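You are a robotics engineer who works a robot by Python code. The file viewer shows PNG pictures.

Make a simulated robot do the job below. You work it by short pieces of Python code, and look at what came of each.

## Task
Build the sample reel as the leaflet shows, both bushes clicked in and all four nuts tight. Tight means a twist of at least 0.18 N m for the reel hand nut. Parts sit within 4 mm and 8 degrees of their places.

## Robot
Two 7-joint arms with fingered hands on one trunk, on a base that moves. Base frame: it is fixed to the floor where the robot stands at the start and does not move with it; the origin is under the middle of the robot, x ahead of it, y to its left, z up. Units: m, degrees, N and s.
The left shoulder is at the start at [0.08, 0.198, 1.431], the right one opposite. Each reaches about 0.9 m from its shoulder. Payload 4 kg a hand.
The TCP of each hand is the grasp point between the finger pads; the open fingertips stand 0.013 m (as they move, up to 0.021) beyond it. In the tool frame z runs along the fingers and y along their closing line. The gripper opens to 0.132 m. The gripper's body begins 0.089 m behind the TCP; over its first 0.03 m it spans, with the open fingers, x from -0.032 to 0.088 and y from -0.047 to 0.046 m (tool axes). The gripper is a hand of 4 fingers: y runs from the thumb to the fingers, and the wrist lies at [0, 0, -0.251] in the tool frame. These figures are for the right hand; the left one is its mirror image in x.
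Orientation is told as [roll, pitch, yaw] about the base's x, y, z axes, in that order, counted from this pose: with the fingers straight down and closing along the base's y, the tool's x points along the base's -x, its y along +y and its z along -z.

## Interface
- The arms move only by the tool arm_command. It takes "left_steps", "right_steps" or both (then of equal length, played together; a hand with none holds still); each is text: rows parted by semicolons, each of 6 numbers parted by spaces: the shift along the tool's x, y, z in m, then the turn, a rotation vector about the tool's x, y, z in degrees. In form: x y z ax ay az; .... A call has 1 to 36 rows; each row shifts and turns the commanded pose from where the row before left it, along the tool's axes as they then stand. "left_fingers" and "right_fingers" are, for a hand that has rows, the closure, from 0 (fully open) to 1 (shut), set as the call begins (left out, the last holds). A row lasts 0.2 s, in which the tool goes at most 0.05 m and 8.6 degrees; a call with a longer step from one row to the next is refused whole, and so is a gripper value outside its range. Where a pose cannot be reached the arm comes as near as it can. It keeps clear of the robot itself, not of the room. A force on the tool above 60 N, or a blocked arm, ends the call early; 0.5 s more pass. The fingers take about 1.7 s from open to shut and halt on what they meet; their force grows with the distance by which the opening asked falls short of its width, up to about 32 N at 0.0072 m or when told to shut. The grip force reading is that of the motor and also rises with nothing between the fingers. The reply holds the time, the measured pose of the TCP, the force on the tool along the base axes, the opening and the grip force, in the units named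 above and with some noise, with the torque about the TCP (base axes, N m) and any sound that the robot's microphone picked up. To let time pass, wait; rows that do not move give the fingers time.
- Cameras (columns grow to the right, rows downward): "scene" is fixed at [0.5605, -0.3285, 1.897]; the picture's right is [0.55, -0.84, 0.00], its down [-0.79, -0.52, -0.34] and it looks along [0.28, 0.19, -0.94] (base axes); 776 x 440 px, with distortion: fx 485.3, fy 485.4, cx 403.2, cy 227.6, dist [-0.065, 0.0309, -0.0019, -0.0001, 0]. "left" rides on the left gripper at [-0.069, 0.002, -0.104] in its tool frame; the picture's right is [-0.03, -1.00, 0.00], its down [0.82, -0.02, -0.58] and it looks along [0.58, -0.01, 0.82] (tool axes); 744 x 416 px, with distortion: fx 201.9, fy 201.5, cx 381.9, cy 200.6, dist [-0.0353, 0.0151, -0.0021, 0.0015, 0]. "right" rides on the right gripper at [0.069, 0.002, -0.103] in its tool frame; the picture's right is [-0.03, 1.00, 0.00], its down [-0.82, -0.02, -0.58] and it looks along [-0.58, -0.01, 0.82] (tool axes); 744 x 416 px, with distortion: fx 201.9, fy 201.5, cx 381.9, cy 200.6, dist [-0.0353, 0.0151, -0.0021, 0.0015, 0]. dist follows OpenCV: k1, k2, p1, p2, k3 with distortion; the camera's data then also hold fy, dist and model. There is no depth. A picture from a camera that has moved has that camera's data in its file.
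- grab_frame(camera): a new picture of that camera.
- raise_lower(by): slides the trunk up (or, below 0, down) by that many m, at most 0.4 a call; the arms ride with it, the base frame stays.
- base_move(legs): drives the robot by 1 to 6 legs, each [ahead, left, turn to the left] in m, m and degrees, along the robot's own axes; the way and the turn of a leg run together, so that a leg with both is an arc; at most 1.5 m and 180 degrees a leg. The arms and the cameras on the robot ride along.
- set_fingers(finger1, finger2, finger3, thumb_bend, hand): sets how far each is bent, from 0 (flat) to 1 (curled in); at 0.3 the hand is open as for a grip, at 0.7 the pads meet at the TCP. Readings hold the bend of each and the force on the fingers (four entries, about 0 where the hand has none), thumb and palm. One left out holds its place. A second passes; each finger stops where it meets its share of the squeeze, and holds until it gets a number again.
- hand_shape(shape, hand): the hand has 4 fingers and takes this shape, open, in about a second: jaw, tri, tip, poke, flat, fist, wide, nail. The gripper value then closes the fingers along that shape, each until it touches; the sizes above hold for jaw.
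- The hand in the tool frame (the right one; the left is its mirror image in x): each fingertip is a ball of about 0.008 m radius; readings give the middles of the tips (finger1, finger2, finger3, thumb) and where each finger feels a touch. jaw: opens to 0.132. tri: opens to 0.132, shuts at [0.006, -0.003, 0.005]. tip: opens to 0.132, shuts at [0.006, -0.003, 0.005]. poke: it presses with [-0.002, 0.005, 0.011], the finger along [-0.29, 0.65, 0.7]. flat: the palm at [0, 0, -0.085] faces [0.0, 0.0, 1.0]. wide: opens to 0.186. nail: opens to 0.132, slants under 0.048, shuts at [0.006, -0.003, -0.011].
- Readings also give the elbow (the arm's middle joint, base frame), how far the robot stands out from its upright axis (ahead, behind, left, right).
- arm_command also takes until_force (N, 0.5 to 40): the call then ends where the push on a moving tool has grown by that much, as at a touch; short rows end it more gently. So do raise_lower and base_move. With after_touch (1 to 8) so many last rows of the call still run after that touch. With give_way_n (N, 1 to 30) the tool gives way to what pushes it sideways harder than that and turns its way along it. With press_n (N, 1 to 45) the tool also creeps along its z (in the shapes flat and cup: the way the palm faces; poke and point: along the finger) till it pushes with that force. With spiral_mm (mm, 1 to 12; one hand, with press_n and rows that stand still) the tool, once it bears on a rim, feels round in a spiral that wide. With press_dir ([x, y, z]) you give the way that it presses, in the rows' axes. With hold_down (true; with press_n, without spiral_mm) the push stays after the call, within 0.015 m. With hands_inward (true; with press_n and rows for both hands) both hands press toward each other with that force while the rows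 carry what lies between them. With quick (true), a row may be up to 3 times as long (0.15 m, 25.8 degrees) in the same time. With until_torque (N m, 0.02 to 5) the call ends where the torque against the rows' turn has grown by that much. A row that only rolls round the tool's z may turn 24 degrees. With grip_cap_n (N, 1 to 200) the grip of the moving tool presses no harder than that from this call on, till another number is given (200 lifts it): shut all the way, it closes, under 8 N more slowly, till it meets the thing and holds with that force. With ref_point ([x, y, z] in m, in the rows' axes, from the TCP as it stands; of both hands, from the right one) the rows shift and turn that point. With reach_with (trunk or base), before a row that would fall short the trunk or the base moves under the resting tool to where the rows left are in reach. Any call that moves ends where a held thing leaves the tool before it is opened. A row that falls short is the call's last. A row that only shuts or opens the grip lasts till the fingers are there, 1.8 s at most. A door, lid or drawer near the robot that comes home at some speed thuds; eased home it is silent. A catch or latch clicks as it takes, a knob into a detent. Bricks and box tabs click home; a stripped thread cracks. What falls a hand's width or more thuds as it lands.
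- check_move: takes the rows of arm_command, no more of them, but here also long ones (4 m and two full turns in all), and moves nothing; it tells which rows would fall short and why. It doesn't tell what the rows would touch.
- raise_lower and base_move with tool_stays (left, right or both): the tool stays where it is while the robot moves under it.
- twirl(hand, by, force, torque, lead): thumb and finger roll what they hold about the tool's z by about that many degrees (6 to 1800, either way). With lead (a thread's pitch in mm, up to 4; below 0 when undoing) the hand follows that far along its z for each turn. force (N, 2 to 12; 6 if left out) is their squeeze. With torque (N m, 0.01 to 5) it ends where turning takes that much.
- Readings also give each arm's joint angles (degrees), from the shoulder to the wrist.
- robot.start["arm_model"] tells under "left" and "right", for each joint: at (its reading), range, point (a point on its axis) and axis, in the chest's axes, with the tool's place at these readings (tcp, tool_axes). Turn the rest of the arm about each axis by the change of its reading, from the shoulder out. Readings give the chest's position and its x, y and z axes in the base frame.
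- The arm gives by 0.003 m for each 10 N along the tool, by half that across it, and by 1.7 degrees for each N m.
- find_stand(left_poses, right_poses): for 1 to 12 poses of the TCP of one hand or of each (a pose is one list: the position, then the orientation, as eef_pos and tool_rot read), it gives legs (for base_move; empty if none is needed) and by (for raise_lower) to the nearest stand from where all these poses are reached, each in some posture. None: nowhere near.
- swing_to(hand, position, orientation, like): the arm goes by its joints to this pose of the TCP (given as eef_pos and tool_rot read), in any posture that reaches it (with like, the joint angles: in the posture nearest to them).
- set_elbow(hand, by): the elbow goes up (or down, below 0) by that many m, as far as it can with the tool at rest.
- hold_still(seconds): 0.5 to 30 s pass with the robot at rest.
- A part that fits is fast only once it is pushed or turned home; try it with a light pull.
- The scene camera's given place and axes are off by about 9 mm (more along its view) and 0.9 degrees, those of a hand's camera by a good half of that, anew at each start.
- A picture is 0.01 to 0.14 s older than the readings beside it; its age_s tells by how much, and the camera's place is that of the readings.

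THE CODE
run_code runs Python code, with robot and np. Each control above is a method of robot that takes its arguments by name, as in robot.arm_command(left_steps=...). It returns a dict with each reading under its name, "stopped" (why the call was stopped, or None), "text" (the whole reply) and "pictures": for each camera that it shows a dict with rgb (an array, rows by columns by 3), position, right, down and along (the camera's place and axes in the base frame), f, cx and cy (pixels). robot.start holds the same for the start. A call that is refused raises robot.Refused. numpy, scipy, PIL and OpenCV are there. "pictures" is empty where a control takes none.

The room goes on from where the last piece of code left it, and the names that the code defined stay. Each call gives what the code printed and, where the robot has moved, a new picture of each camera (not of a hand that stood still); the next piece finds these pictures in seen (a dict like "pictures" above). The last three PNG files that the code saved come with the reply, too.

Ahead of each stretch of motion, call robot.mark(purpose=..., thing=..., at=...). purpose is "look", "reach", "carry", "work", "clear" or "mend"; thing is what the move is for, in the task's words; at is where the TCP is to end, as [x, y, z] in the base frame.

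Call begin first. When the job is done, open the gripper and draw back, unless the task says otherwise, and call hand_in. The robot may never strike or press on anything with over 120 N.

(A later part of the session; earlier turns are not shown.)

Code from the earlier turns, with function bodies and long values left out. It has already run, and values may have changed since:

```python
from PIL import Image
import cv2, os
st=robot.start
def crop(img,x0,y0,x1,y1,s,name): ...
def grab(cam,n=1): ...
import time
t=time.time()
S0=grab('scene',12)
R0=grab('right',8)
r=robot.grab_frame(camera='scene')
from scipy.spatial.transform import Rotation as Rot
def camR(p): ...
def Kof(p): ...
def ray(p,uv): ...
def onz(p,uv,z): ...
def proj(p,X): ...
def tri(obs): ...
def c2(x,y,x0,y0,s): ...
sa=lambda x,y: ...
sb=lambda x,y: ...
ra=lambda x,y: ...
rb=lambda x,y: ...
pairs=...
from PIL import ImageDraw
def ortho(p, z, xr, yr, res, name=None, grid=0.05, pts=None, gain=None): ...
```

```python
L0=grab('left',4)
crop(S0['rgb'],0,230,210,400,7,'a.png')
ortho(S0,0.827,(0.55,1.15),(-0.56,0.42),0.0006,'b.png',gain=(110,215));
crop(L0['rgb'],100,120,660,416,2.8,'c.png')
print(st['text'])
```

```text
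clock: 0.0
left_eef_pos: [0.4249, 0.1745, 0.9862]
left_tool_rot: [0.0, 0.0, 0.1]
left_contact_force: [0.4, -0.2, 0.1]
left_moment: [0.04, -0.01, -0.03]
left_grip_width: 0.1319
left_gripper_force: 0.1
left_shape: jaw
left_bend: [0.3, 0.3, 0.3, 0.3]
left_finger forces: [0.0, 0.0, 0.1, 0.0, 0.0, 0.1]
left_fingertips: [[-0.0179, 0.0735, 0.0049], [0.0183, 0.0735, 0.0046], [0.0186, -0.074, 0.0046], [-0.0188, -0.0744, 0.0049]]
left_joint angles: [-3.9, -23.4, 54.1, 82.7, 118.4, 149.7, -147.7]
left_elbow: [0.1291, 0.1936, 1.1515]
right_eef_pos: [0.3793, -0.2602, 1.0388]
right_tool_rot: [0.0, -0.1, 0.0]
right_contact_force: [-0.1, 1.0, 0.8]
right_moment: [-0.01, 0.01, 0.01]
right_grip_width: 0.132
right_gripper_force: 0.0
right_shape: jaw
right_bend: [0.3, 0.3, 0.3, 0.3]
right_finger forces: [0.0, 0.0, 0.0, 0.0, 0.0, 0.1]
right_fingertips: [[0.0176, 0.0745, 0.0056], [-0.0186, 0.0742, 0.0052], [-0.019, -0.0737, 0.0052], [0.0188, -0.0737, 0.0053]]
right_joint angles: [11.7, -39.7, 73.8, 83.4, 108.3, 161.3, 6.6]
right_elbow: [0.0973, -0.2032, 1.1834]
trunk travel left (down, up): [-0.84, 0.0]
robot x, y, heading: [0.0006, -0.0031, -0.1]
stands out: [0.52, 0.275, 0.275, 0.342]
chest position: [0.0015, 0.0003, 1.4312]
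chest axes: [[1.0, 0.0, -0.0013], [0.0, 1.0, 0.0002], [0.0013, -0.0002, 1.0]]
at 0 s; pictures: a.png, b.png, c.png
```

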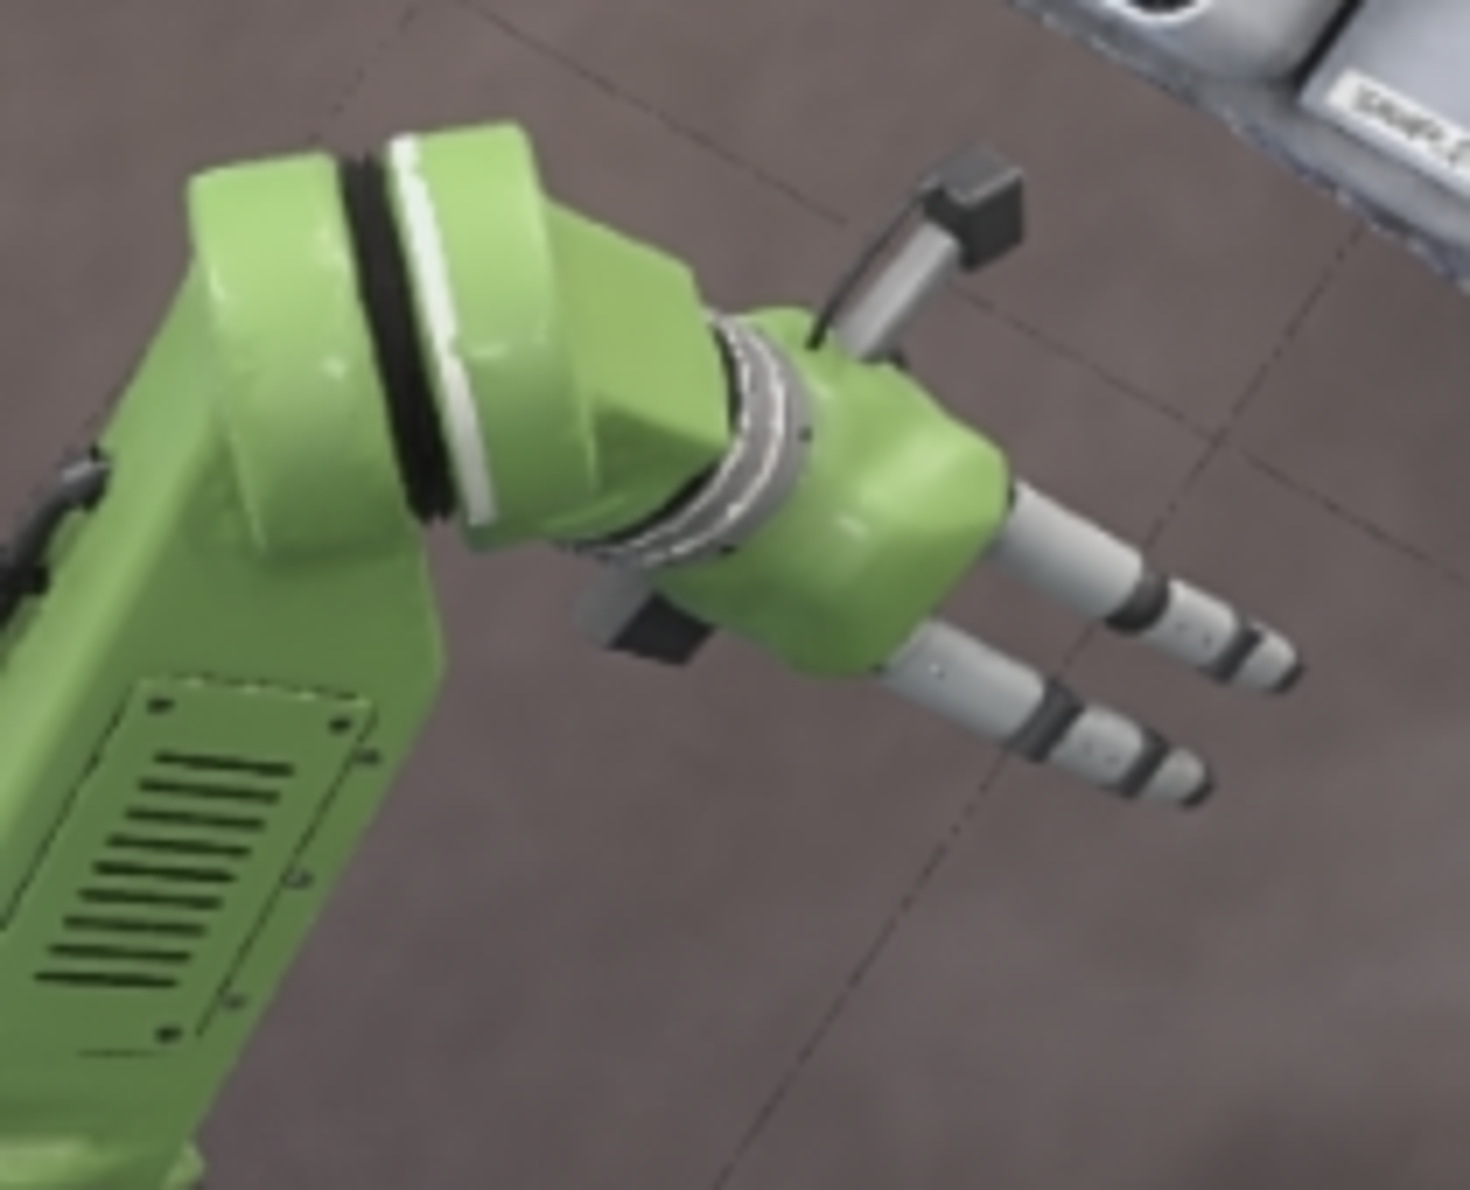

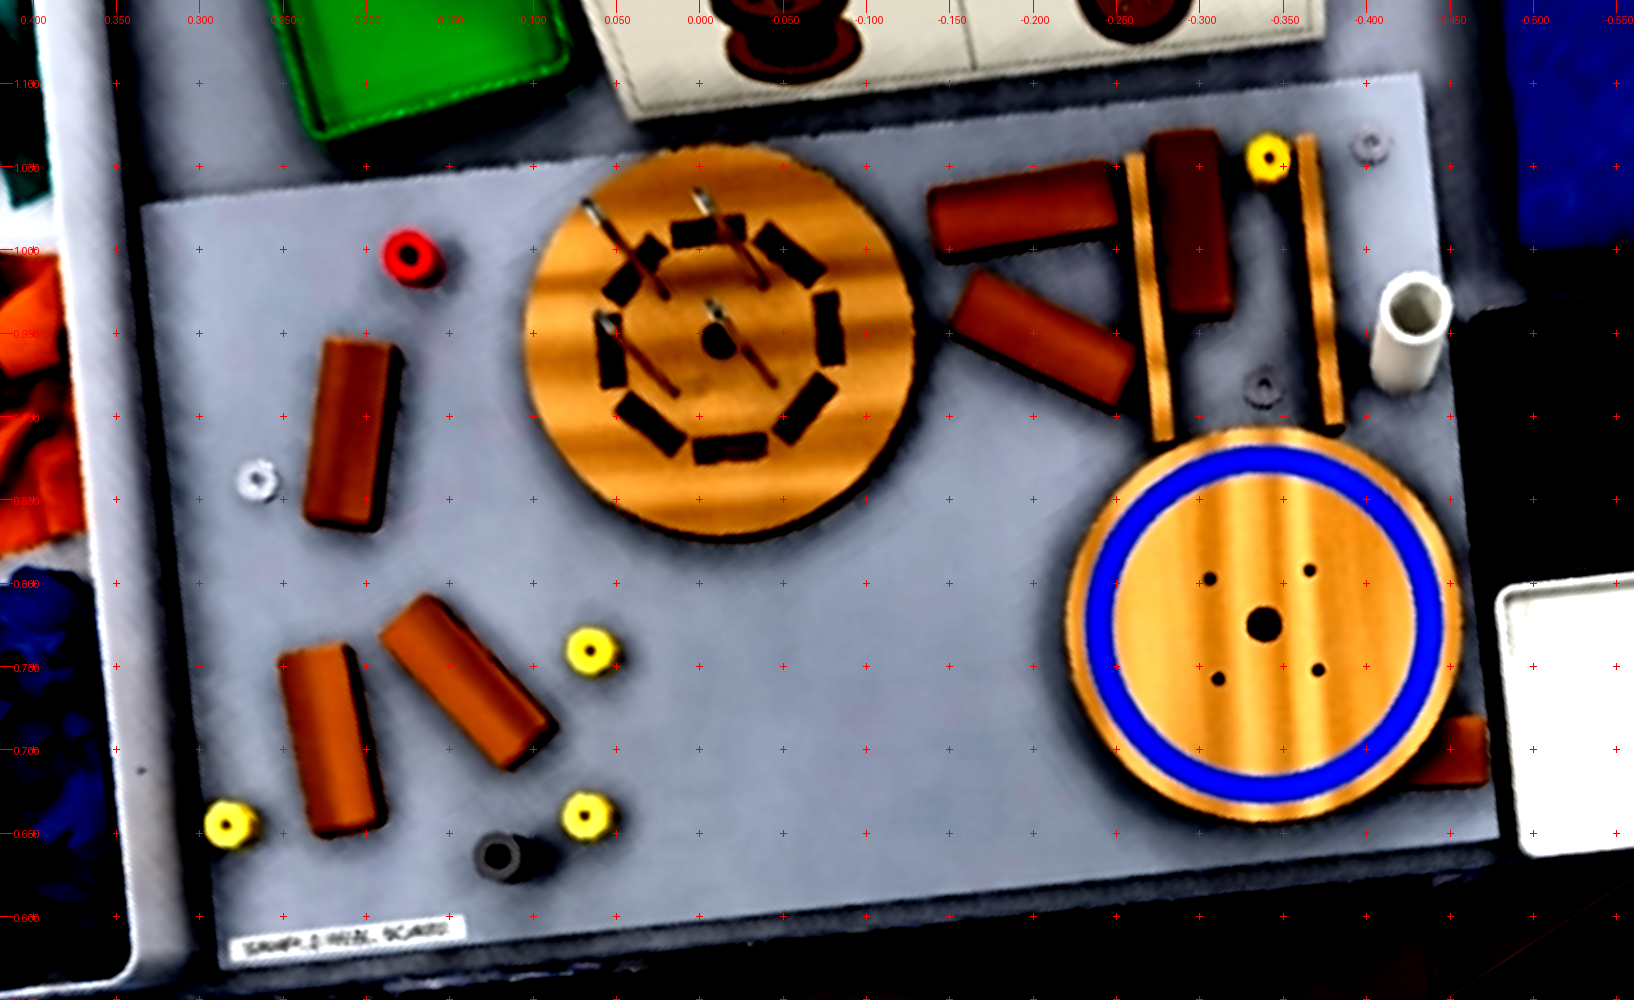

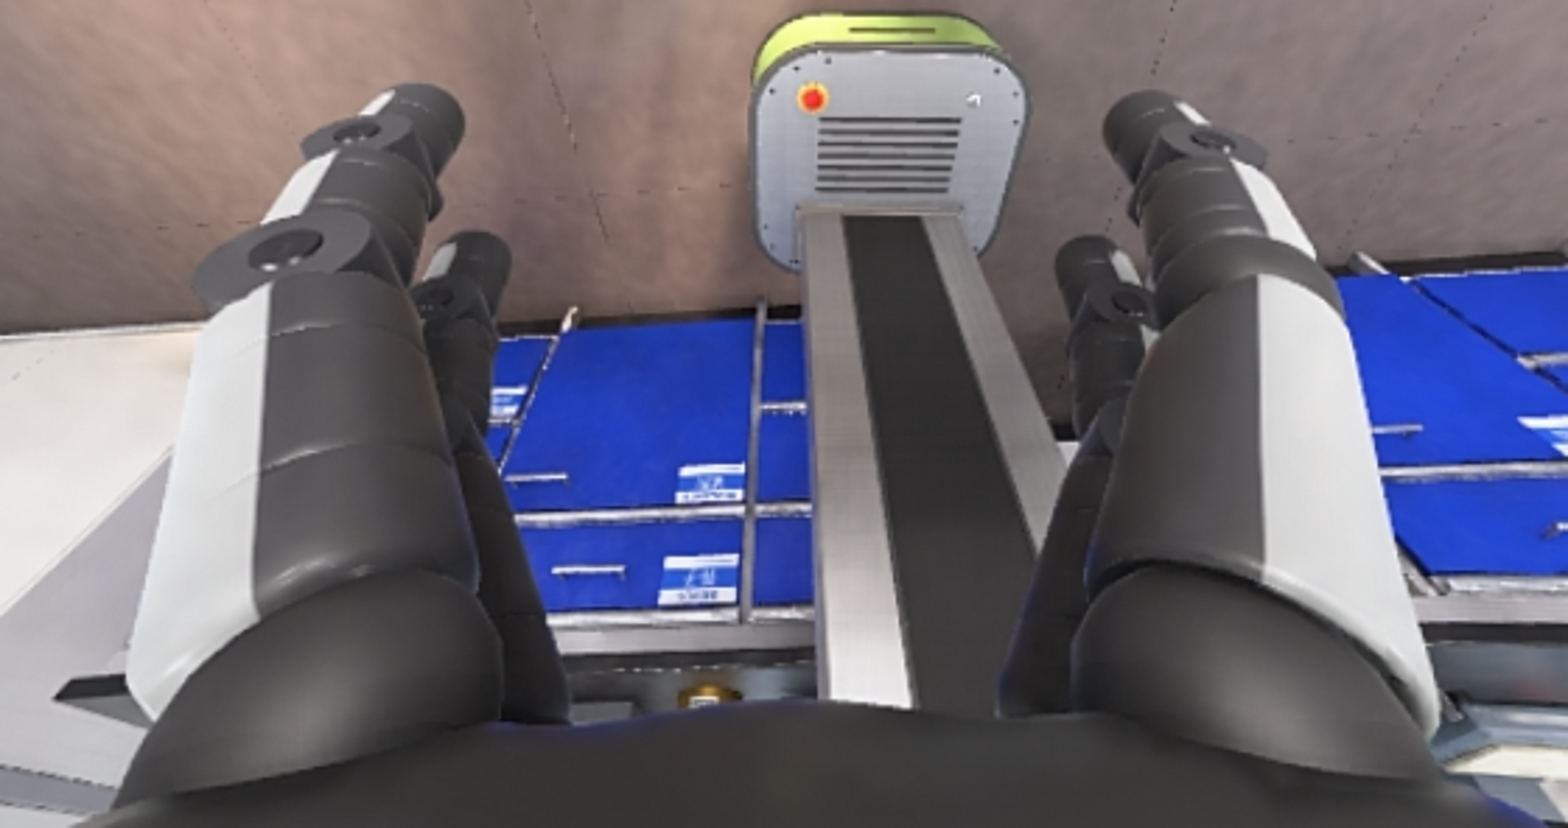

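```python
crop(R0['rgb'],140,80,744,260,2.7,'a.png')
crop(S0['rgb'],170,230,520,440,4.5,'b.png')
for uv in [(333,137),(290,141),(490,117),(540,110)]:
    print(uv,onz(R0,uv,0.0))
crop(S0['rgb'],60,0,340,260,5,'c.png')
```

```text
(333, 137) [ 0.6654 -0.5455  0.    ]
(290, 141) [ 0.6807 -0.7994  0.    ]
(490, 117) [0.5778 0.3191 0.    ]
(540, 110) [0.5478 0.577  0.    ]
at 0 s; pictures: a.png, b.png, c.png
```

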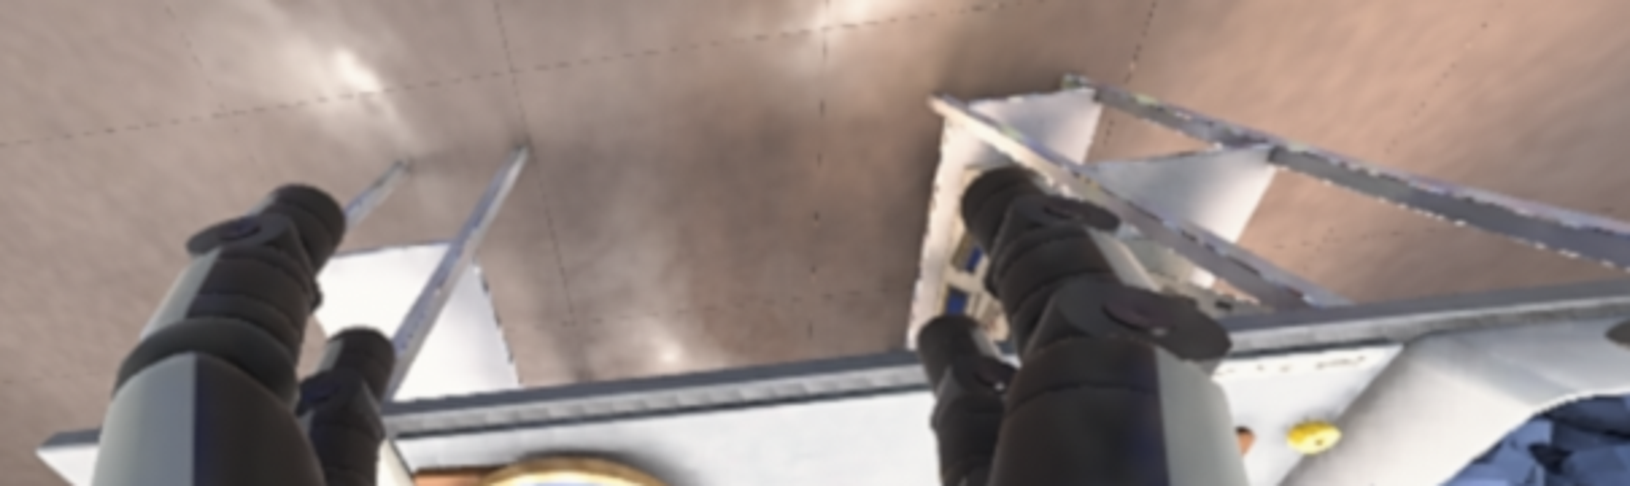

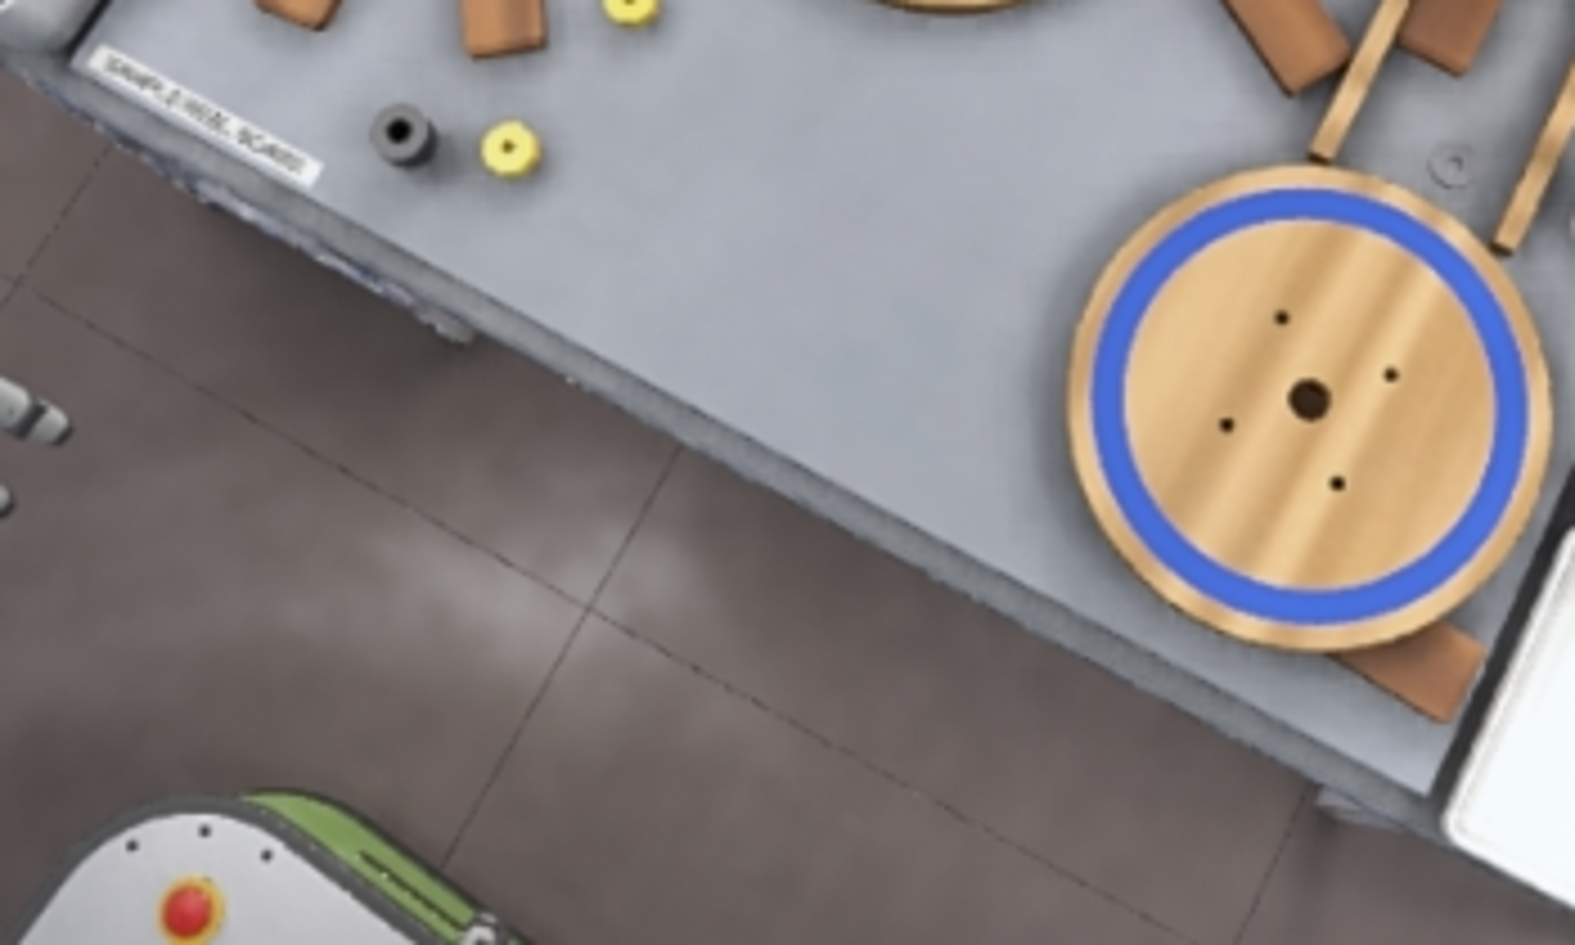

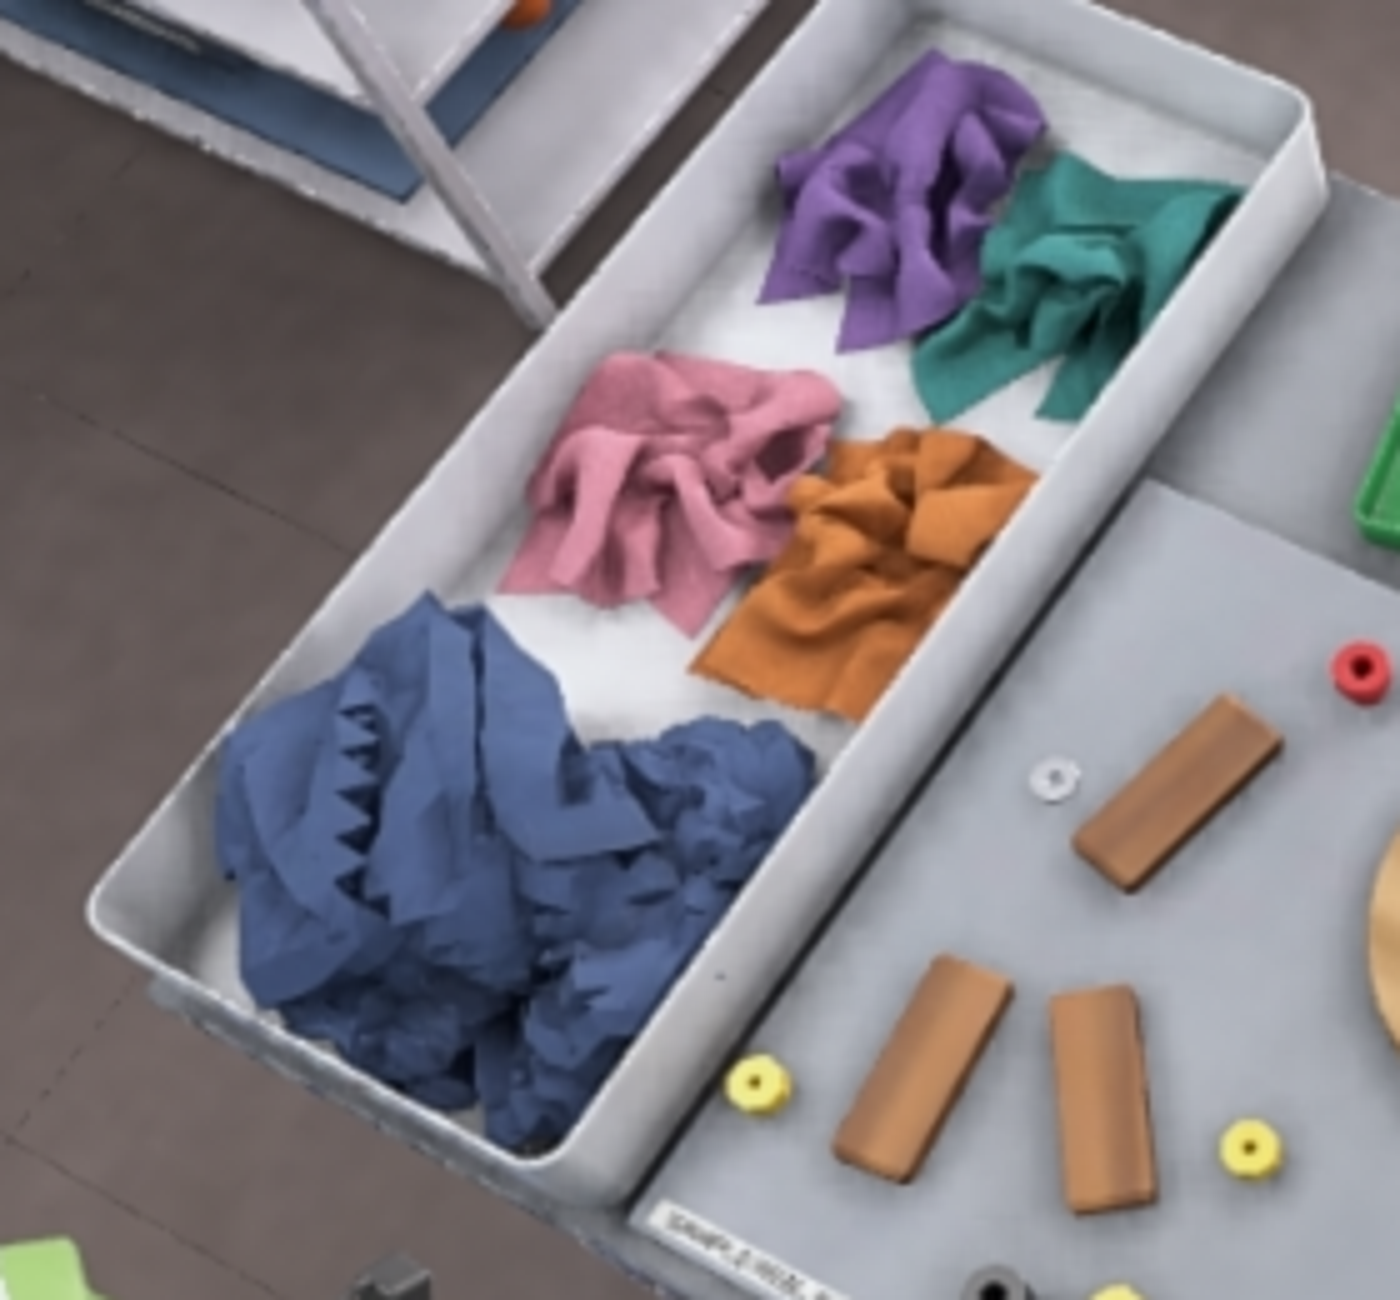

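```python
AM=st['arm_model']
R_HOME=np.diag([-1.,1,-1])
def rpy2R(rpy): return Rot.from_euler('xyz',rpy,degrees=True).as_matrix()@R_HOME
def R2rpy(R): return Rot.from_matrix(R@R_HOME.T).as_euler('xyz',degrees=True)
def rv(v): return Rot.from_rotvec(np.radians(np.array(v,float))).as_matrix()
def rod(a,t):
    K=np.array([[0,-a[2],a[1]],[a[2],0,-a[0]],[-a[1],a[0],0]]); return np.eye(3)+np.sin(t)*K+(1-np.cos(t))*K@K
_M={h:dict(at=np.array(AM[h]['at']),pt=np.array(AM[h]['point']),ax=np.array(AM[h]['axis'])/np.linalg.norm(AM[h]['axis'],axis=1,keepdims=True),tcp=np.array(AM[h]['tcp']),R=np.array(AM[h]['tool_axes']).T,rng=np.array(AM[h]['range'])) for h in AM}
def fk(h,q):
    m=_M[h]; R=np.eye(3); t=np.zeros(3); P=[];A=[]
    for i in range(7):
        P.append(R@m['pt'][i]+t); A.append(R@m['ax'][i])
        Ri=rod(m['ax'][i],np.radians(q[i]-m['at'][i])); t=t+R@(m['pt'][i]-Ri@m['pt'][i]); R=R@Ri
    return R@m['tcp']+t,R@m['R'],np.array(P),np.array(A)
def ik(h,p,R,q0,chest,it=60):
    cp,cR=chest; p=cR.T@(np.array(p)-cp); R=cR.T@R; q=np.array(q0,float); rng=_M[h]['rng']
    for k in range(it):
        x,Rx,P,A=fk(h,q); e=np.r_[p-x,0.2*Rot.from_matrix(R@Rx.T).as_rotvec()]
        if np.linalg.norm(e)<1e-4: break
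        J=np.vstack([np.cross(A,x-P).T,0.2*A.T]); free=np.ones(7,bool)
        for _ in range(3):
            Jf=J*free; dq=np.degrees(Jf.T@np.linalg.solve(Jf@Jf.T+1e-4*np.eye(6),e))
            bad=free&(((q>=rng[:,1]-1.01)&(dq>0))|((q<=rng[:,0]+1.01)&(dq<0)))
            if not bad.any(): break
            free&=~bad
        dq*=min(1,20/max(1e-9,np.abs(dq).max())); q=np.clip(q+dq,rng[:,0]+1,rng[:,1]-1)
    return q,np.linalg.norm(e)
def chest_at(x,y,hd,z): return np.array([x,y,z]),rv([0,0,hd])
for h in AM:
    print(h,np.linalg.norm(np.diff(_M[h]['pt'],axis=0),axis=1))
    # wrist bend limits
    for j6 in (0,60,120,150,164):
        q=_M[h]['at'].copy(); q[5]=j6; x,R,P,A=fk(h,q); print(j6,np.degrees(np.arccos(abs(1)*(A[4]@R[:,2]))),end='; ')
    print()
Q0={h:np.array(AM[h]['at']) for h in AM}
tests={'left':[(0.635,0.115,0.85),(0.654,0.277,0.84),(0.99,0.165,0.85),(0.94,-0.017,1.08),(1.005,-0.01,1.06),(0.94,-0.08,1.06),(0.86,0.26,0.835)],
'right':[(1.055,-0.40,0.835),(1.05,-0.343,0.84),(0.70,-0.42,0.835),(0.94,-0.017,1.08),(1.005,-0.01,1.06),(0.94,0.05,1.06),(0.77,-0.34,0.86)]}
for bx in (0.33,0.38,0.42):
  for z in (1.431,1.35,1.28,1.2):
    ch=chest_at(bx,-0.10,5,z); print(bx,z,end=': ')
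    for h in tests:
        print(h,[int(1000*ik(h,p,rpy2R([0,0,0 if h=='right' else -90]),np.r_[Q0[h][:6],0 if h=='right' else 120],ch)[1]) for p in tests[h]],end=' ')
    print()
```

```text
left [0.1001 0.168  0.1717 0.1041 0.2074 0.07  ]
code7:34: RuntimeWarning: invalid value encountered in arccos
  q=_M[h]['at'].copy(); q[5]=j6; x,R,P,A=fk(h,q); print(j6,np.degrees(np.arccos(abs(1)*(A[4]@R[:,2]))),end='; ')
0 nan; 60 128.6898633734352; 120 82.83674128570381; 150 66.47525544884604; 164 61.92970880286958; 
right [0.1    0.168  0.1718 0.1041 0.2075 0.07  ]
0 nan; 60 51.31675616283867; 120 97.1702053178228; 150 113.5309227927863; 164 118.0756057521716; 
0.33 1.431: left [0, 0, 40, 0, 0, 0, 0] right [71, 61, 0, 0, 5, 0, 0] 
0.33 1.35: left [0, 0, 3, 0, 0, 0, 0] right [40, 30, 0, 0, 0, 0, 0] 
0.33 1.28: left [0, 0, 0, 0, 0, 0, 0] right [22, 6, 0, 0, 0, 0, 0] 
0.33 1.2: left [0, 0, 0, 4, 0, 0, 0] right [1, 0, 0, 0, 3, 0, 0] 
0.38 1.431: left [0, 0, 0, 0, 0, 0, 0] right [35, 25, 0, 0, 0, 0, 0] 
0.38 1.35: left [0, 0, 0, 0, 0, 0, 0] right [0, 0, 0, 0, 0, 0, 0] 
0.38 1.28: left [0, 0, 0, 0, 0, 0, 0] right [0, 0, 0, 0, 0, 0, 0] 
0.38 1.2: left [14, 0, 0, 24, 0, 10, 0] right [0, 0, 0, 16, 0, 0, 2] 
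0.42 1.431: left [0, 0, 0, 0, 0, 0, 0] right [2, 0, 0, 0, 0, 0, 0] 
0.42 1.35: left [0, 0, 0, 0, 0, 0, 0] right [0, 0, 0, 0, 0, 0, 0] 
0.42 1.28: left [0, 0, 0, 6, 0, 0, 0] right [0, 0, 0, 0, 0, 0, 0] 
0.42 1.2: left [18, 0, 0, 40, 9, 21, 0] right [0, 0, 0, 26, 0, 6, 1]
at 0 s; pictures: none, as the robot has not moved
```

```python
for h in ('left','right'):
    for i in range(4):
        p=robot.grab_frame(camera=h)['pictures'][h]; print(h,p['position'],p['right'],p['along'],p['age_s'])
    Rt=rpy2R(st[h+'_tool_rot']); p=st['pictures'][h]
    print(Rt.T@(p['position']-st[h+'_eef_pos'])); print(Rt.T@camR(p))
print(type(st['left_eef_pos']),repr(st['left_eef_pos']),repr(st['left_tool_rot']),repr(p['position']))
print(robot.check_move(right_steps='0 0 -0.05 0 0 0'))
```

```text
left [0.494  0.175  1.0897] [ 0.0247 -0.9997 -0.0009] [-0.5785 -0.0136 -0.8155] 0.135
left [0.494  0.175  1.0897] [ 0.0247 -0.9997 -0.0009] [-0.5785 -0.0136 -0.8155] 0.135
left [0.494  0.175  1.0897] [ 0.0247 -0.9997 -0.0009] [-0.5785 -0.0136 -0.8155] 0.135
left [0.494  0.175  1.0897] [ 0.0247 -0.9997 -0.0009] [-0.5785 -0.0136 -0.8155] 0.135
[-0.0691  0.0004 -0.1035]
[[-0.0229  0.8153  0.5786]
 [-0.9997 -0.0192 -0.0126]
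 [ 0.0009 -0.5787  0.8155]]
right [ 0.3086 -0.2573  1.1434] [ 0.0255  0.9997 -0.0003] [ 0.5767 -0.015  -0.8168] 0.105
right [ 0.3086 -0.2573  1.1434] [ 0.0255  0.9997 -0.0003] [ 0.5767 -0.015  -0.8168] 0.105
right [ 0.3086 -0.2573  1.1434] [ 0.0255  0.9997 -0.0003] [ 0.5767 -0.015  -0.8168] 0.105
right [ 0.3086 -0.2573  1.1434] [ 0.0255  0.9997 -0.0003] [ 0.5767 -0.015  -0.8168] 0.105
[ 0.0705  0.0029 -0.1047]
[[-0.0254 -0.8176 -0.5753]
 [ 0.9997 -0.0206 -0.015 ]
 [ 0.0004 -0.5755  0.8178]]
<class 'list'> [0.4249, 0.1745, 0.9862] [0.0, 0.0, 0.1] array([ 0.3086, -0.2573,  1.1434])
{'stopped': None, 'text': "right hand would fall short: row 1 (row 1: the arm would meet the robot's body; short by 0.051 m and 0.0 degrees; no clear posture reaches the last pose from here; it does with the base 0.0 m ahead and 0.1 to the left; it does with the tool turned by [-15.0, 0.0, 0.0] degrees about the base axes; with reach_with the robot looks for a place from which the rows are in reach)\nright fingertips at the last pose, as now bent (base frame): [[0.36, -0.185, 1.085], [0.396, -0.185, 1.085], [0.396, -0.333, 1.085], [0.36, -0.333, 1.085]]", 'right hand would fall short': "row 1 (row 1: the arm would meet the robot's body; short by 0.051 m and 0.0 degrees; no clear posture reaches the last pose from here; it does with the base 0.0 m ahead and 0.1 to the left; it does with the tool turned by [-15.0, 0.0, 0.0] degrees about the base axes; with reach_with the robot looks for a place from which the rows are in reach)", 'right fingertips at the last pose, as now bent (base frame)': [[0.36, -0.185, 1.085], [0.396, -0.185, 1.085], [0.396, -0.333, 1.085], [0.36, -0.333, 1.085]], 'pictures': {}}
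at 0 s; pictures: scene
```

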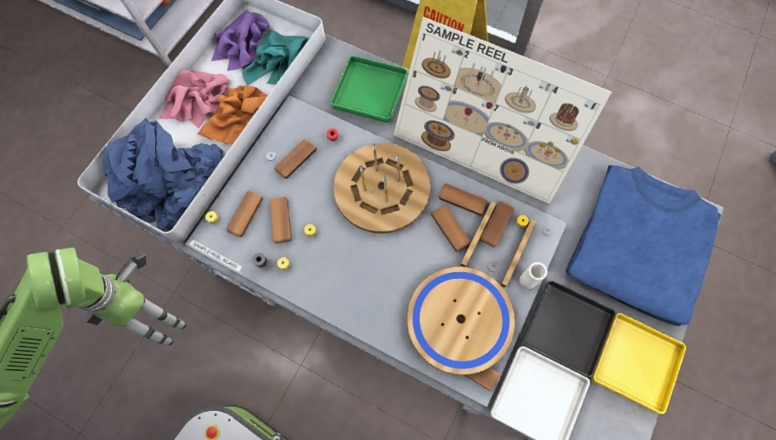

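```python
def row(pa,Ra,pb,Rb):
    return np.r_[Ra.T@(np.array(pb)-pa),np.degrees(Rot.from_matrix(Ra.T@Rb).as_rotvec())]
def fmt(rows): return '; '.join(' '.join('%.5f'%v for v in r) for r in rows)
def Rz(zdir,xdir):
    z=np.array(zdir,float); z/=np.linalg.norm(z); x=np.array(xdir,float); x-=z*(x@z); x/=np.linalg.norm(x)
    return np.array([x,np.cross(z,x),z]).T
def az(a): return np.array([np.cos(np.radians(a)),np.sin(np.radians(a)),0])
UP=np.array([0,0,1.])
def tilted(h,wrist_az,th):
    z=-az(wrist_az)*np.sin(np.radians(th))-UP*np.cos(np.radians(th))
    return Rz(z,UP if h=='right' else -UP)
def down(yaw): return rpy2R([0,0,yaw])
def probe(h,poses,base):
    bx,by,hd,dz=base; T=rv([0,0,-hd]); pa=np.array(st[h+'_eef_pos']); Ra=rpy2R(st[h+'_tool_rot']); rows=[]
    for p,R in poses:
        pb=T@(np.array(p)-[bx,by,0])-[0,0,dz]; Rb=T@R; rows.append(row(pa,Ra,pb,Rb)); pa,Ra=pb,Rb
    return robot.check_move(**{h+'_steps':fmt(rows)})['text'].split('\n')[0][:260]
for base in [(0.39,-0.10,0,0),(0.33,-0.10,0,0),(0.36,-0.1,0,-0.07)]:
    print(base)
    for nm,h,ps in [('R far washer','right',[((1.055,-0.40,0.835),down(0))]),('R corner stave','right',[((0.70,-0.42,0.835),down(90))]),('R flange','right',[((0.72,-0.34,0.86),down(90))]),
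      ('R over pocket','right',[((0.875,-0.1,1.06),down(0))]),('R handover','right',[((0.80,-0.15,1.05),down(0))]),('R bush in','right',[((0.94,-0.1,1.03),tilted('right',230,70)),((0.94,-0.1,0.87),tilted('right',230,70))]),
      ('R bush pick','right',[((0.635,0.08,0.87),tilted('right',270,70))]),('L nut','left',[((0.654,0.277,0.835),down(-90))]),('L nut2','left',[((0.66,0.065,0.835),down(-90))]),('L stave','left',[((0.705,0.215,0.835),down(0))]),('L over','left',[((0.875,-0.02,1.06),down(-90))])]:
        print('  ',nm,':',probe(h,ps,base))
```

```text
(0.39, -0.1, 0, 0)
   R far washer : right hand would fall short: row 1 (row 1: the arm is stretched; short by 0.039 m and 0.0 degrees; the last pose is in reach with the trunk moved by -0.1 m; with reach_with the robot looks for a place from which the rows are in reach)
   R corner stave : every row is in reach
   R flange : every row is in reach
   R over pocket : every row is in reach
   R handover : right hand would fall short: row 1 (row 1: the arm would meet the robot's body; short by 0.201 m and 0.0 degrees; another posture of the arm reaches the last pose; with reach_with the robot looks for a place from which the rows are in reach)
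   R bush in : right hand would fall short: row 1, 2 (row 1: joint 5 at its end (1 is at the shoulder); short by 0.144 m and 64.0 degrees; another posture of the arm reaches the last pose; with reach_with the robot looks for a place from which the rows are in reach)
   R bush pick : right hand would fall short: row 1 (row 1: the arm would meet the robot's body; short by 0.481 m and 107.0 degrees; another posture of the arm reaches the last pose; with reach_with the robot looks for a place from which the rows are in reach)
   L nut : left hand would fall short: row 1 (row 1: the arm would meet the robot's body; short by 0.207 m and 62.0 degrees; another posture of the arm reaches the last pose; with reach_with the robot looks for a place from which the rows are in reach)
   L nut2 : left hand would fall short: row 1 (row 1: joint 2, 7 at its end (1 is at the shoulder); short by 0.068 m and 29.0 degrees; another posture of the arm reaches the last pose; with reach_with the robot looks for a place from which the rows are in reach)
   L stave : every row is in reach
   L over : left hand would fall short: row 1 (row 1: joint 3, 7 at its end (1 is at the shoulder); short by 0.062 m and 42.0 degrees; another posture of the arm reaches the last pose; with reach_with the robot looks for a place from which the rows are in reach)
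(0.33, -0.1, 0, 0)
   R far washer : right hand would fall short: row 1 (row 1: the arm is stretched; short by 0.091 m and 0.0 degrees; no clear posture reaches the last pose from here; it does with the base 0.1 m ahead and 0.0 to the left and the trunk moved by -0.15; with reach_with the robot l
   R corner stave : every row is in reach
   R flange : every row is in reach
   R over pocket : every row is in reach
   R handover : every row is in reach
   R bush in : right hand would fall short: row 1, 2 (row 1: joint 5 at its end (1 is at the shoulder); short by 0.167 m and 67.0 degrees; another posture of the arm reaches the last pose; with reach_with the robot looks for a place from which the rows are in reach)
   R bush pick : right hand would fall short: row 1 (row 1: the arm would meet the robot's body; short by 0.472 m and 108.0 degrees; another posture of the arm reaches the last pose; with reach_with the robot looks for a place from which the rows are in reach)
   L nut : left hand would fall short: row 1 (row 1: the arm would meet the robot's body; short by 0.18 m and 59.0 degrees; another posture of the arm reaches the last pose; with reach_with the robot looks for a place from which the rows are in reach)
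   L nut2 : left hand would fall short: row 1 (row 1: joint 3, 7 at its end (1 is at the shoulder); short by 0.057 m and 30.0 degrees; another posture of the arm reaches the last pose; with reach_with the robot looks for a place from which the rows are in reach)
   L stave : every row is in reach
   L over : left hand would fall short: row 1 (row 1: joint 3, 7 at its end (1 is at the shoulder); short by 0.075 m and 40.0 degrees; another posture of the arm reaches the last pose; with reach_with the robot looks for a place from which the rows are in reach)
(0.36, -0.1, 0, -0.07)
   R far washer : right hand would fall short: row 1 (row 1: the arm is stretched; short by 0.032 m and 0.0 degrees; the last pose is in reach with the trunk moved by -0.1 m; with reach_with the robot looks for a place from which the rows are in reach)
   R corner stave : every row is in reach
   R flange : every row is in reach
   R over pocket : every row is in reach
   R handover : right hand would fall short: row 1 (row 1: the arm would meet the robot's body; short by 0.232 m and 0.0 degrees; no clear posture reaches the last pose from here; it does with the base -0.071 m ahead and 0.071 to the left; it does with the tool turned by [15.
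   R bush in : right hand would fall short: row 1, 2 (row 1: joint 5 at its end (1 is at the shoulder); short by 0.148 m and 61.0 degrees; another posture of the arm reaches the last pose; with reach_with the robot looks for a place from which the rows are in reach)
   R bush pick : right hand would fall short: row 1 (row 1: the arm would meet the robot's body; short by 0.461 m and 109.0 degrees; another posture of the arm reaches the last pose; with reach_with the robot looks for a place from which the rows are in reach)
   L nut : left hand would fall short: row 1 (row 1: the arm would meet the robot's body; short by 0.178 m and 62.0 degrees; another posture of the arm reaches the last pose; with reach_with the robot looks for a place from which the rows are in reach)
   L nut2 : left hand would fall short: row 1 (row 1: joint 2, 3, 7 at its end (1 is at the shoulder); short by 0.054 m and 35.0 degrees; another posture of the arm reaches the last pose; with reach_with the robot looks for a place from which the rows are in reach)
   L stave : every row is in reach
   L over : left hand would fall short: row 1 (row 1: joint 3, 7 at its end (1 is at the shoulder); short by 0.105 m and 49.0 degrees; another posture of the arm reaches the last pose; with reach_with the robot looks for a place from which the rows are in reach)
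at 0 s; pictures: scene
```

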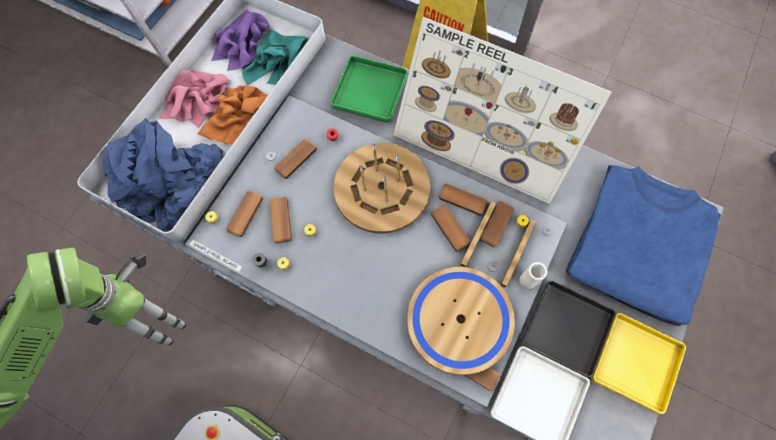

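```python
for h in ('right','left'):
    print(h)
    for j6 in (160,120,90,60,30,10,-10,-30,-60,-120,-160):
        q=_M[h]['at'].copy(); q[0]=0; q[5]=j6; q[4]=0; x,R,P,A=fk(h,q)
        f=A[4]*(1 if h=='right' else -1); dn=-UP-f*(-UP@f); dn/=np.linalg.norm(dn); inw=np.array([0,1.,0])*(1 if h=='right' else -1)
        z=R[:,2]; phi=np.degrees(np.arctan2(z@inw,z@dn))
        q[4]=10; z2=fk(h,q)[1][:,2]; phi2=np.degrees(np.arctan2(z2@inw,z2@dn))
        print('  j6',j6,'bend %.0f'%np.degrees(np.arccos(z@f)),'phi at j5=0 %.0f'%phi,'d %.0f'%(phi2-phi),'j5 for down %.0f'%(((-phi/np.sign(phi2-phi))+180)%360-180))
q=np.zeros(7); print(fk('right',q)[2], fk('right',q)[3][4])
```

```text
right
  j6 160 bend 117 phi at j5=0 -109 d 10 j5 for down 109
  j6 120 bend 97 phi at j5=0 -139 d 10 j5 for down 139
  j6 90 bend 76 phi at j5=0 -153 d 10 j5 for down 153
  j6 60 bend 51 phi at j5=0 -164 d 10 j5 for down 164
  j6 30 bend 26 phi at j5=0 -172 d 10 j5 for down 172
  j6 10 bend 9 phi at j5=0 -177 d 10 j5 for down 177
  j6 -10 bend 9 phi at j5=0 -3 d 10 j5 for down 3
  j6 -30 bend 26 phi at j5=0 -8 d 10 j5 for down 8
  j6 -60 bend 51 phi at j5=0 -16 d 10 j5 for down 16
  j6 -120 bend 97 phi at j5=0 -41 d 10 j5 for down 41
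  j6 -160 bend 117 phi at j5=0 -71 d 10 j5 for down 71
left
  j6 160 bend 117 phi at j5=0 -109 d 10 j5 for down 109
  j6 120 bend 97 phi at j5=0 -139 d 10 j5 for down 139
  j6 90 bend 76 phi at j5=0 -153 d 10 j5 for down 153
  j6 60 bend 51 phi at j5=0 -164 d 10 j5 for down 164
  j6 30 bend 26 phi at j5=0 -172 d 10 j5 for down 172
  j6 10 bend 9 phi at j5=0 -177 d 10 j5 for down 177
  j6 -10 bend 9 phi at j5=0 -3 d 10 j5 for down 3
  j6 -30 bend 26 phi at j5=0 -8 d 10 j5 for down 8
  j6 -60 bend 51 phi at j5=0 -16 d 10 j5 for down 16
  j6 -120 bend 97 phi at j5=0 -41 d 10 j5 for down 41
  j6 -160 bend 117 phi at j5=0 -71 d 10 j5 for down 71
[[ 0.078  -0.1973  0.1003]
 [ 0.0782 -0.1973  0.0003]
 [ 0.0784 -0.1973 -0.1677]
 [ 0.1145 -0.1974 -0.3356]
 [ 0.0787 -0.1974 -0.4333]
 [ 0.079  -0.1974 -0.6408]
 [ 0.0791 -0.1975 -0.7108]] [ 0.0014 -0.0003 -1.    ]
at 0 s; pictures: none, as the robot has not moved
```

```python
import pickle
LOG=[]; CUR={'r':st}
def brief(r,hs=('left','right')):
    print('t=%.1f'%r.get('clock',-1),'stopped:',r['stopped'])
    for h in hs:
        if h+'_eef_pos' in r:
            print(' ',h[0].upper(),r[h+'_eef_pos'],r[h+'_tool_rot'],'F',r[h+'_contact_force'],'M',r[h+'_moment'],'w',r[h+'_grip_width'],'g',r[h+'_gripper_force'],'q',r[h+'_joint angles'])
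    known={'stopped','text','pictures'}|set(st.keys())
    for k in r:
        if k not in known: print('  *',k,':',r[k])
def keep(r,hs=('left','right'),quiet=False):
    CUR['r']=r; LOG.append(r)
    if not quiet: brief(r,hs)
    return r
VIEWS={'S0':S0,'R0':R0,'L0':L0}
def snap(cam,name,n=3):
    p=grab(cam,n); p['cam']=cam; p['reading']={k:v for k,v in CUR['r'].items() if k not in('pictures','text')}; VIEWS[name]=p; return p
S0['cam']='scene';R0['cam']='right';L0['cam']='left'
robot.mark(purpose='reach',thing='the work board, for the dark bush',at=[0.745,-0.326,1.039])
r=keep(robot.base_move(legs=[[0.340,-0.115,5]]))
print(r['text'])
for h in ('left','right'):
    p=snap(h,h[0].upper()+'1',4); Rt=rpy2R(r[h+'_tool_rot'])
    print(Rt.T@(p['position']-r[h+'_eef_pos']), p['position'], r['pictures'][h]['position'] if h in r['pictures'] else None); print(Rt.T@camR(p))
```

```text
t=3.0 stopped: None
  L [0.7502, 0.106, 0.9855] [0.1, 0.2, 4.9] F [0.1, 0.0, 0.0] M [0.04, 0.01, 0.03] w 0.1319 g 0.1 q [-3.9, -23.4, 54.2, 82.6, 118.4, 149.8, -147.7]
  R [0.7418, -0.3288, 1.0374] [0.0, 0.1, 4.9] F [0.6, -0.7, -0.6] M [0.02, -0.04, 0.01] w 0.132 g 0.1 q [11.6, -39.7, 73.9, 83.1, 108.2, 161.4, 6.5]
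clock: 3.0
left_eef_pos: [0.7502, 0.106, 0.9855]
left_tool_rot: [0.1, 0.2, 4.9]
left_contact_force: [0.1, 0.0, 0.0]
left_moment: [0.04, 0.01, 0.03]
left_grip_width: 0.1319
left_gripper_force: 0.1
left_shape: jaw
left_bend: [0.3, 0.3, 0.3, 0.3]
left_finger forces: [0.0, 0.0, 0.0, 0.0, 0.0, 0.0]
left_fingertips: [[-0.0179, 0.0735, 0.0049], [0.0183, 0.0735, 0.0046], [0.0186, -0.074, 0.0046], [-0.0188, -0.0744, 0.0049]]
left_joint angles: [-3.9, -23.4, 54.2, 82.6, 118.4, 149.8, -147.7]
left_elbow: [0.4536, 0.102, 1.1506]
right_eef_pos: [0.7418, -0.3288, 1.0374]
right_tool_rot: [0.0, 0.1, 4.9]
right_contact_force: [0.6, -0.7, -0.6]
right_moment: [0.02, -0.04, 0.01]
right_grip_width: 0.132
right_gripper_force: 0.1
right_shape: jaw
right_bend: [0.3, 0.3, 0.3, 0.3]
right_finger forces: [0.0, 0.1, 0.1, 0.0, 0.0, 0.0]
right_fingertips: [[0.0176, 0.0745, 0.0056], [-0.0186, 0.0742, 0.0052], [-0.019, -0.0737, 0.0052], [0.0188, -0.0737, 0.0053]]
right_joint angles: [11.6, -39.7, 73.9, 83.1, 108.2, 161.4, 6.5]
right_elbow: [0.4554, -0.2945, 1.1842]
trunk travel left (down, up): [-0.84, 0.0]
robot x, y, heading: [0.3395, -0.0995, 5.0]
stands out: [0.521, 0.275, 0.275, 0.342]
chest position: [0.3433, -0.103, 1.4314]
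chest axes: [[0.9964, 0.0849, -0.0027], [-0.0849, 0.9964, 0.0005], [0.0027, -0.0003, 1.0]]
[-0.0695  0.0022 -0.1035] [0.8196 0.114  1.0888] None
[[-0.0243  0.8156  0.5781]
 [-0.9997 -0.0193 -0.0148]
 [-0.0009 -0.5783  0.8158]]
[ 0.0698  0.002  -0.105 ] [ 0.6723 -0.3328  1.1425] None
[[-0.0248 -0.8162 -0.5772]
 [ 0.9997 -0.0207 -0.0136]
 [-0.0008 -0.5774  0.8165]]
at 3 s; pictures: scene, right, left
```

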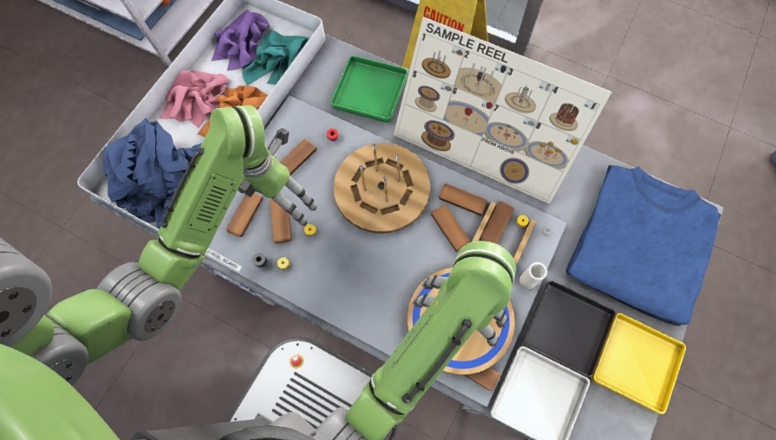

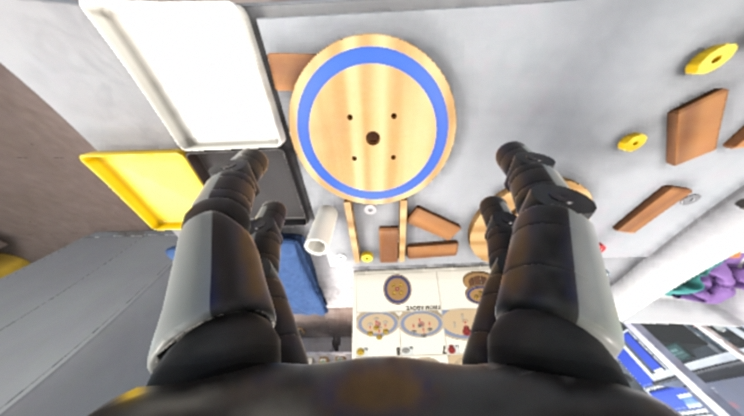

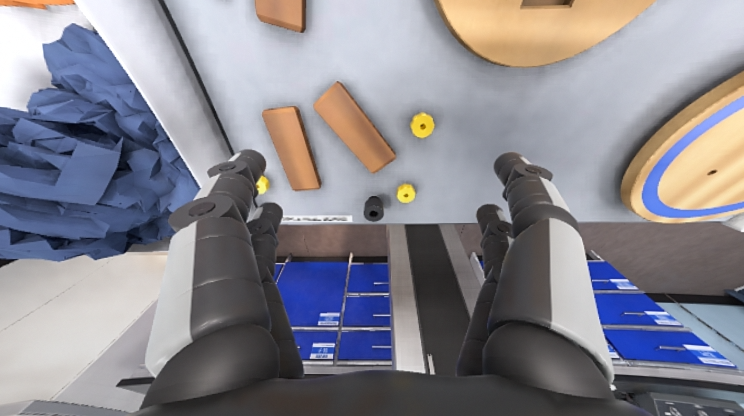

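```python
L1=VIEWS['L1'];R1=VIEWS['R1']
crop(L1['rgb'],240,60,460,230,7,'a.png')
crop(L1['rgb'],600,50,744,250,6,'b.png')
crop(R1['rgb'],250,20,500,300,5,'c.png')
print(seen['left']['position'],seen['right']['position'])
```

```text
[0.8196 0.114  1.0888] [ 0.6723 -0.3328  1.1425]
at 3 s; pictures: a.png, b.png, c.png
```

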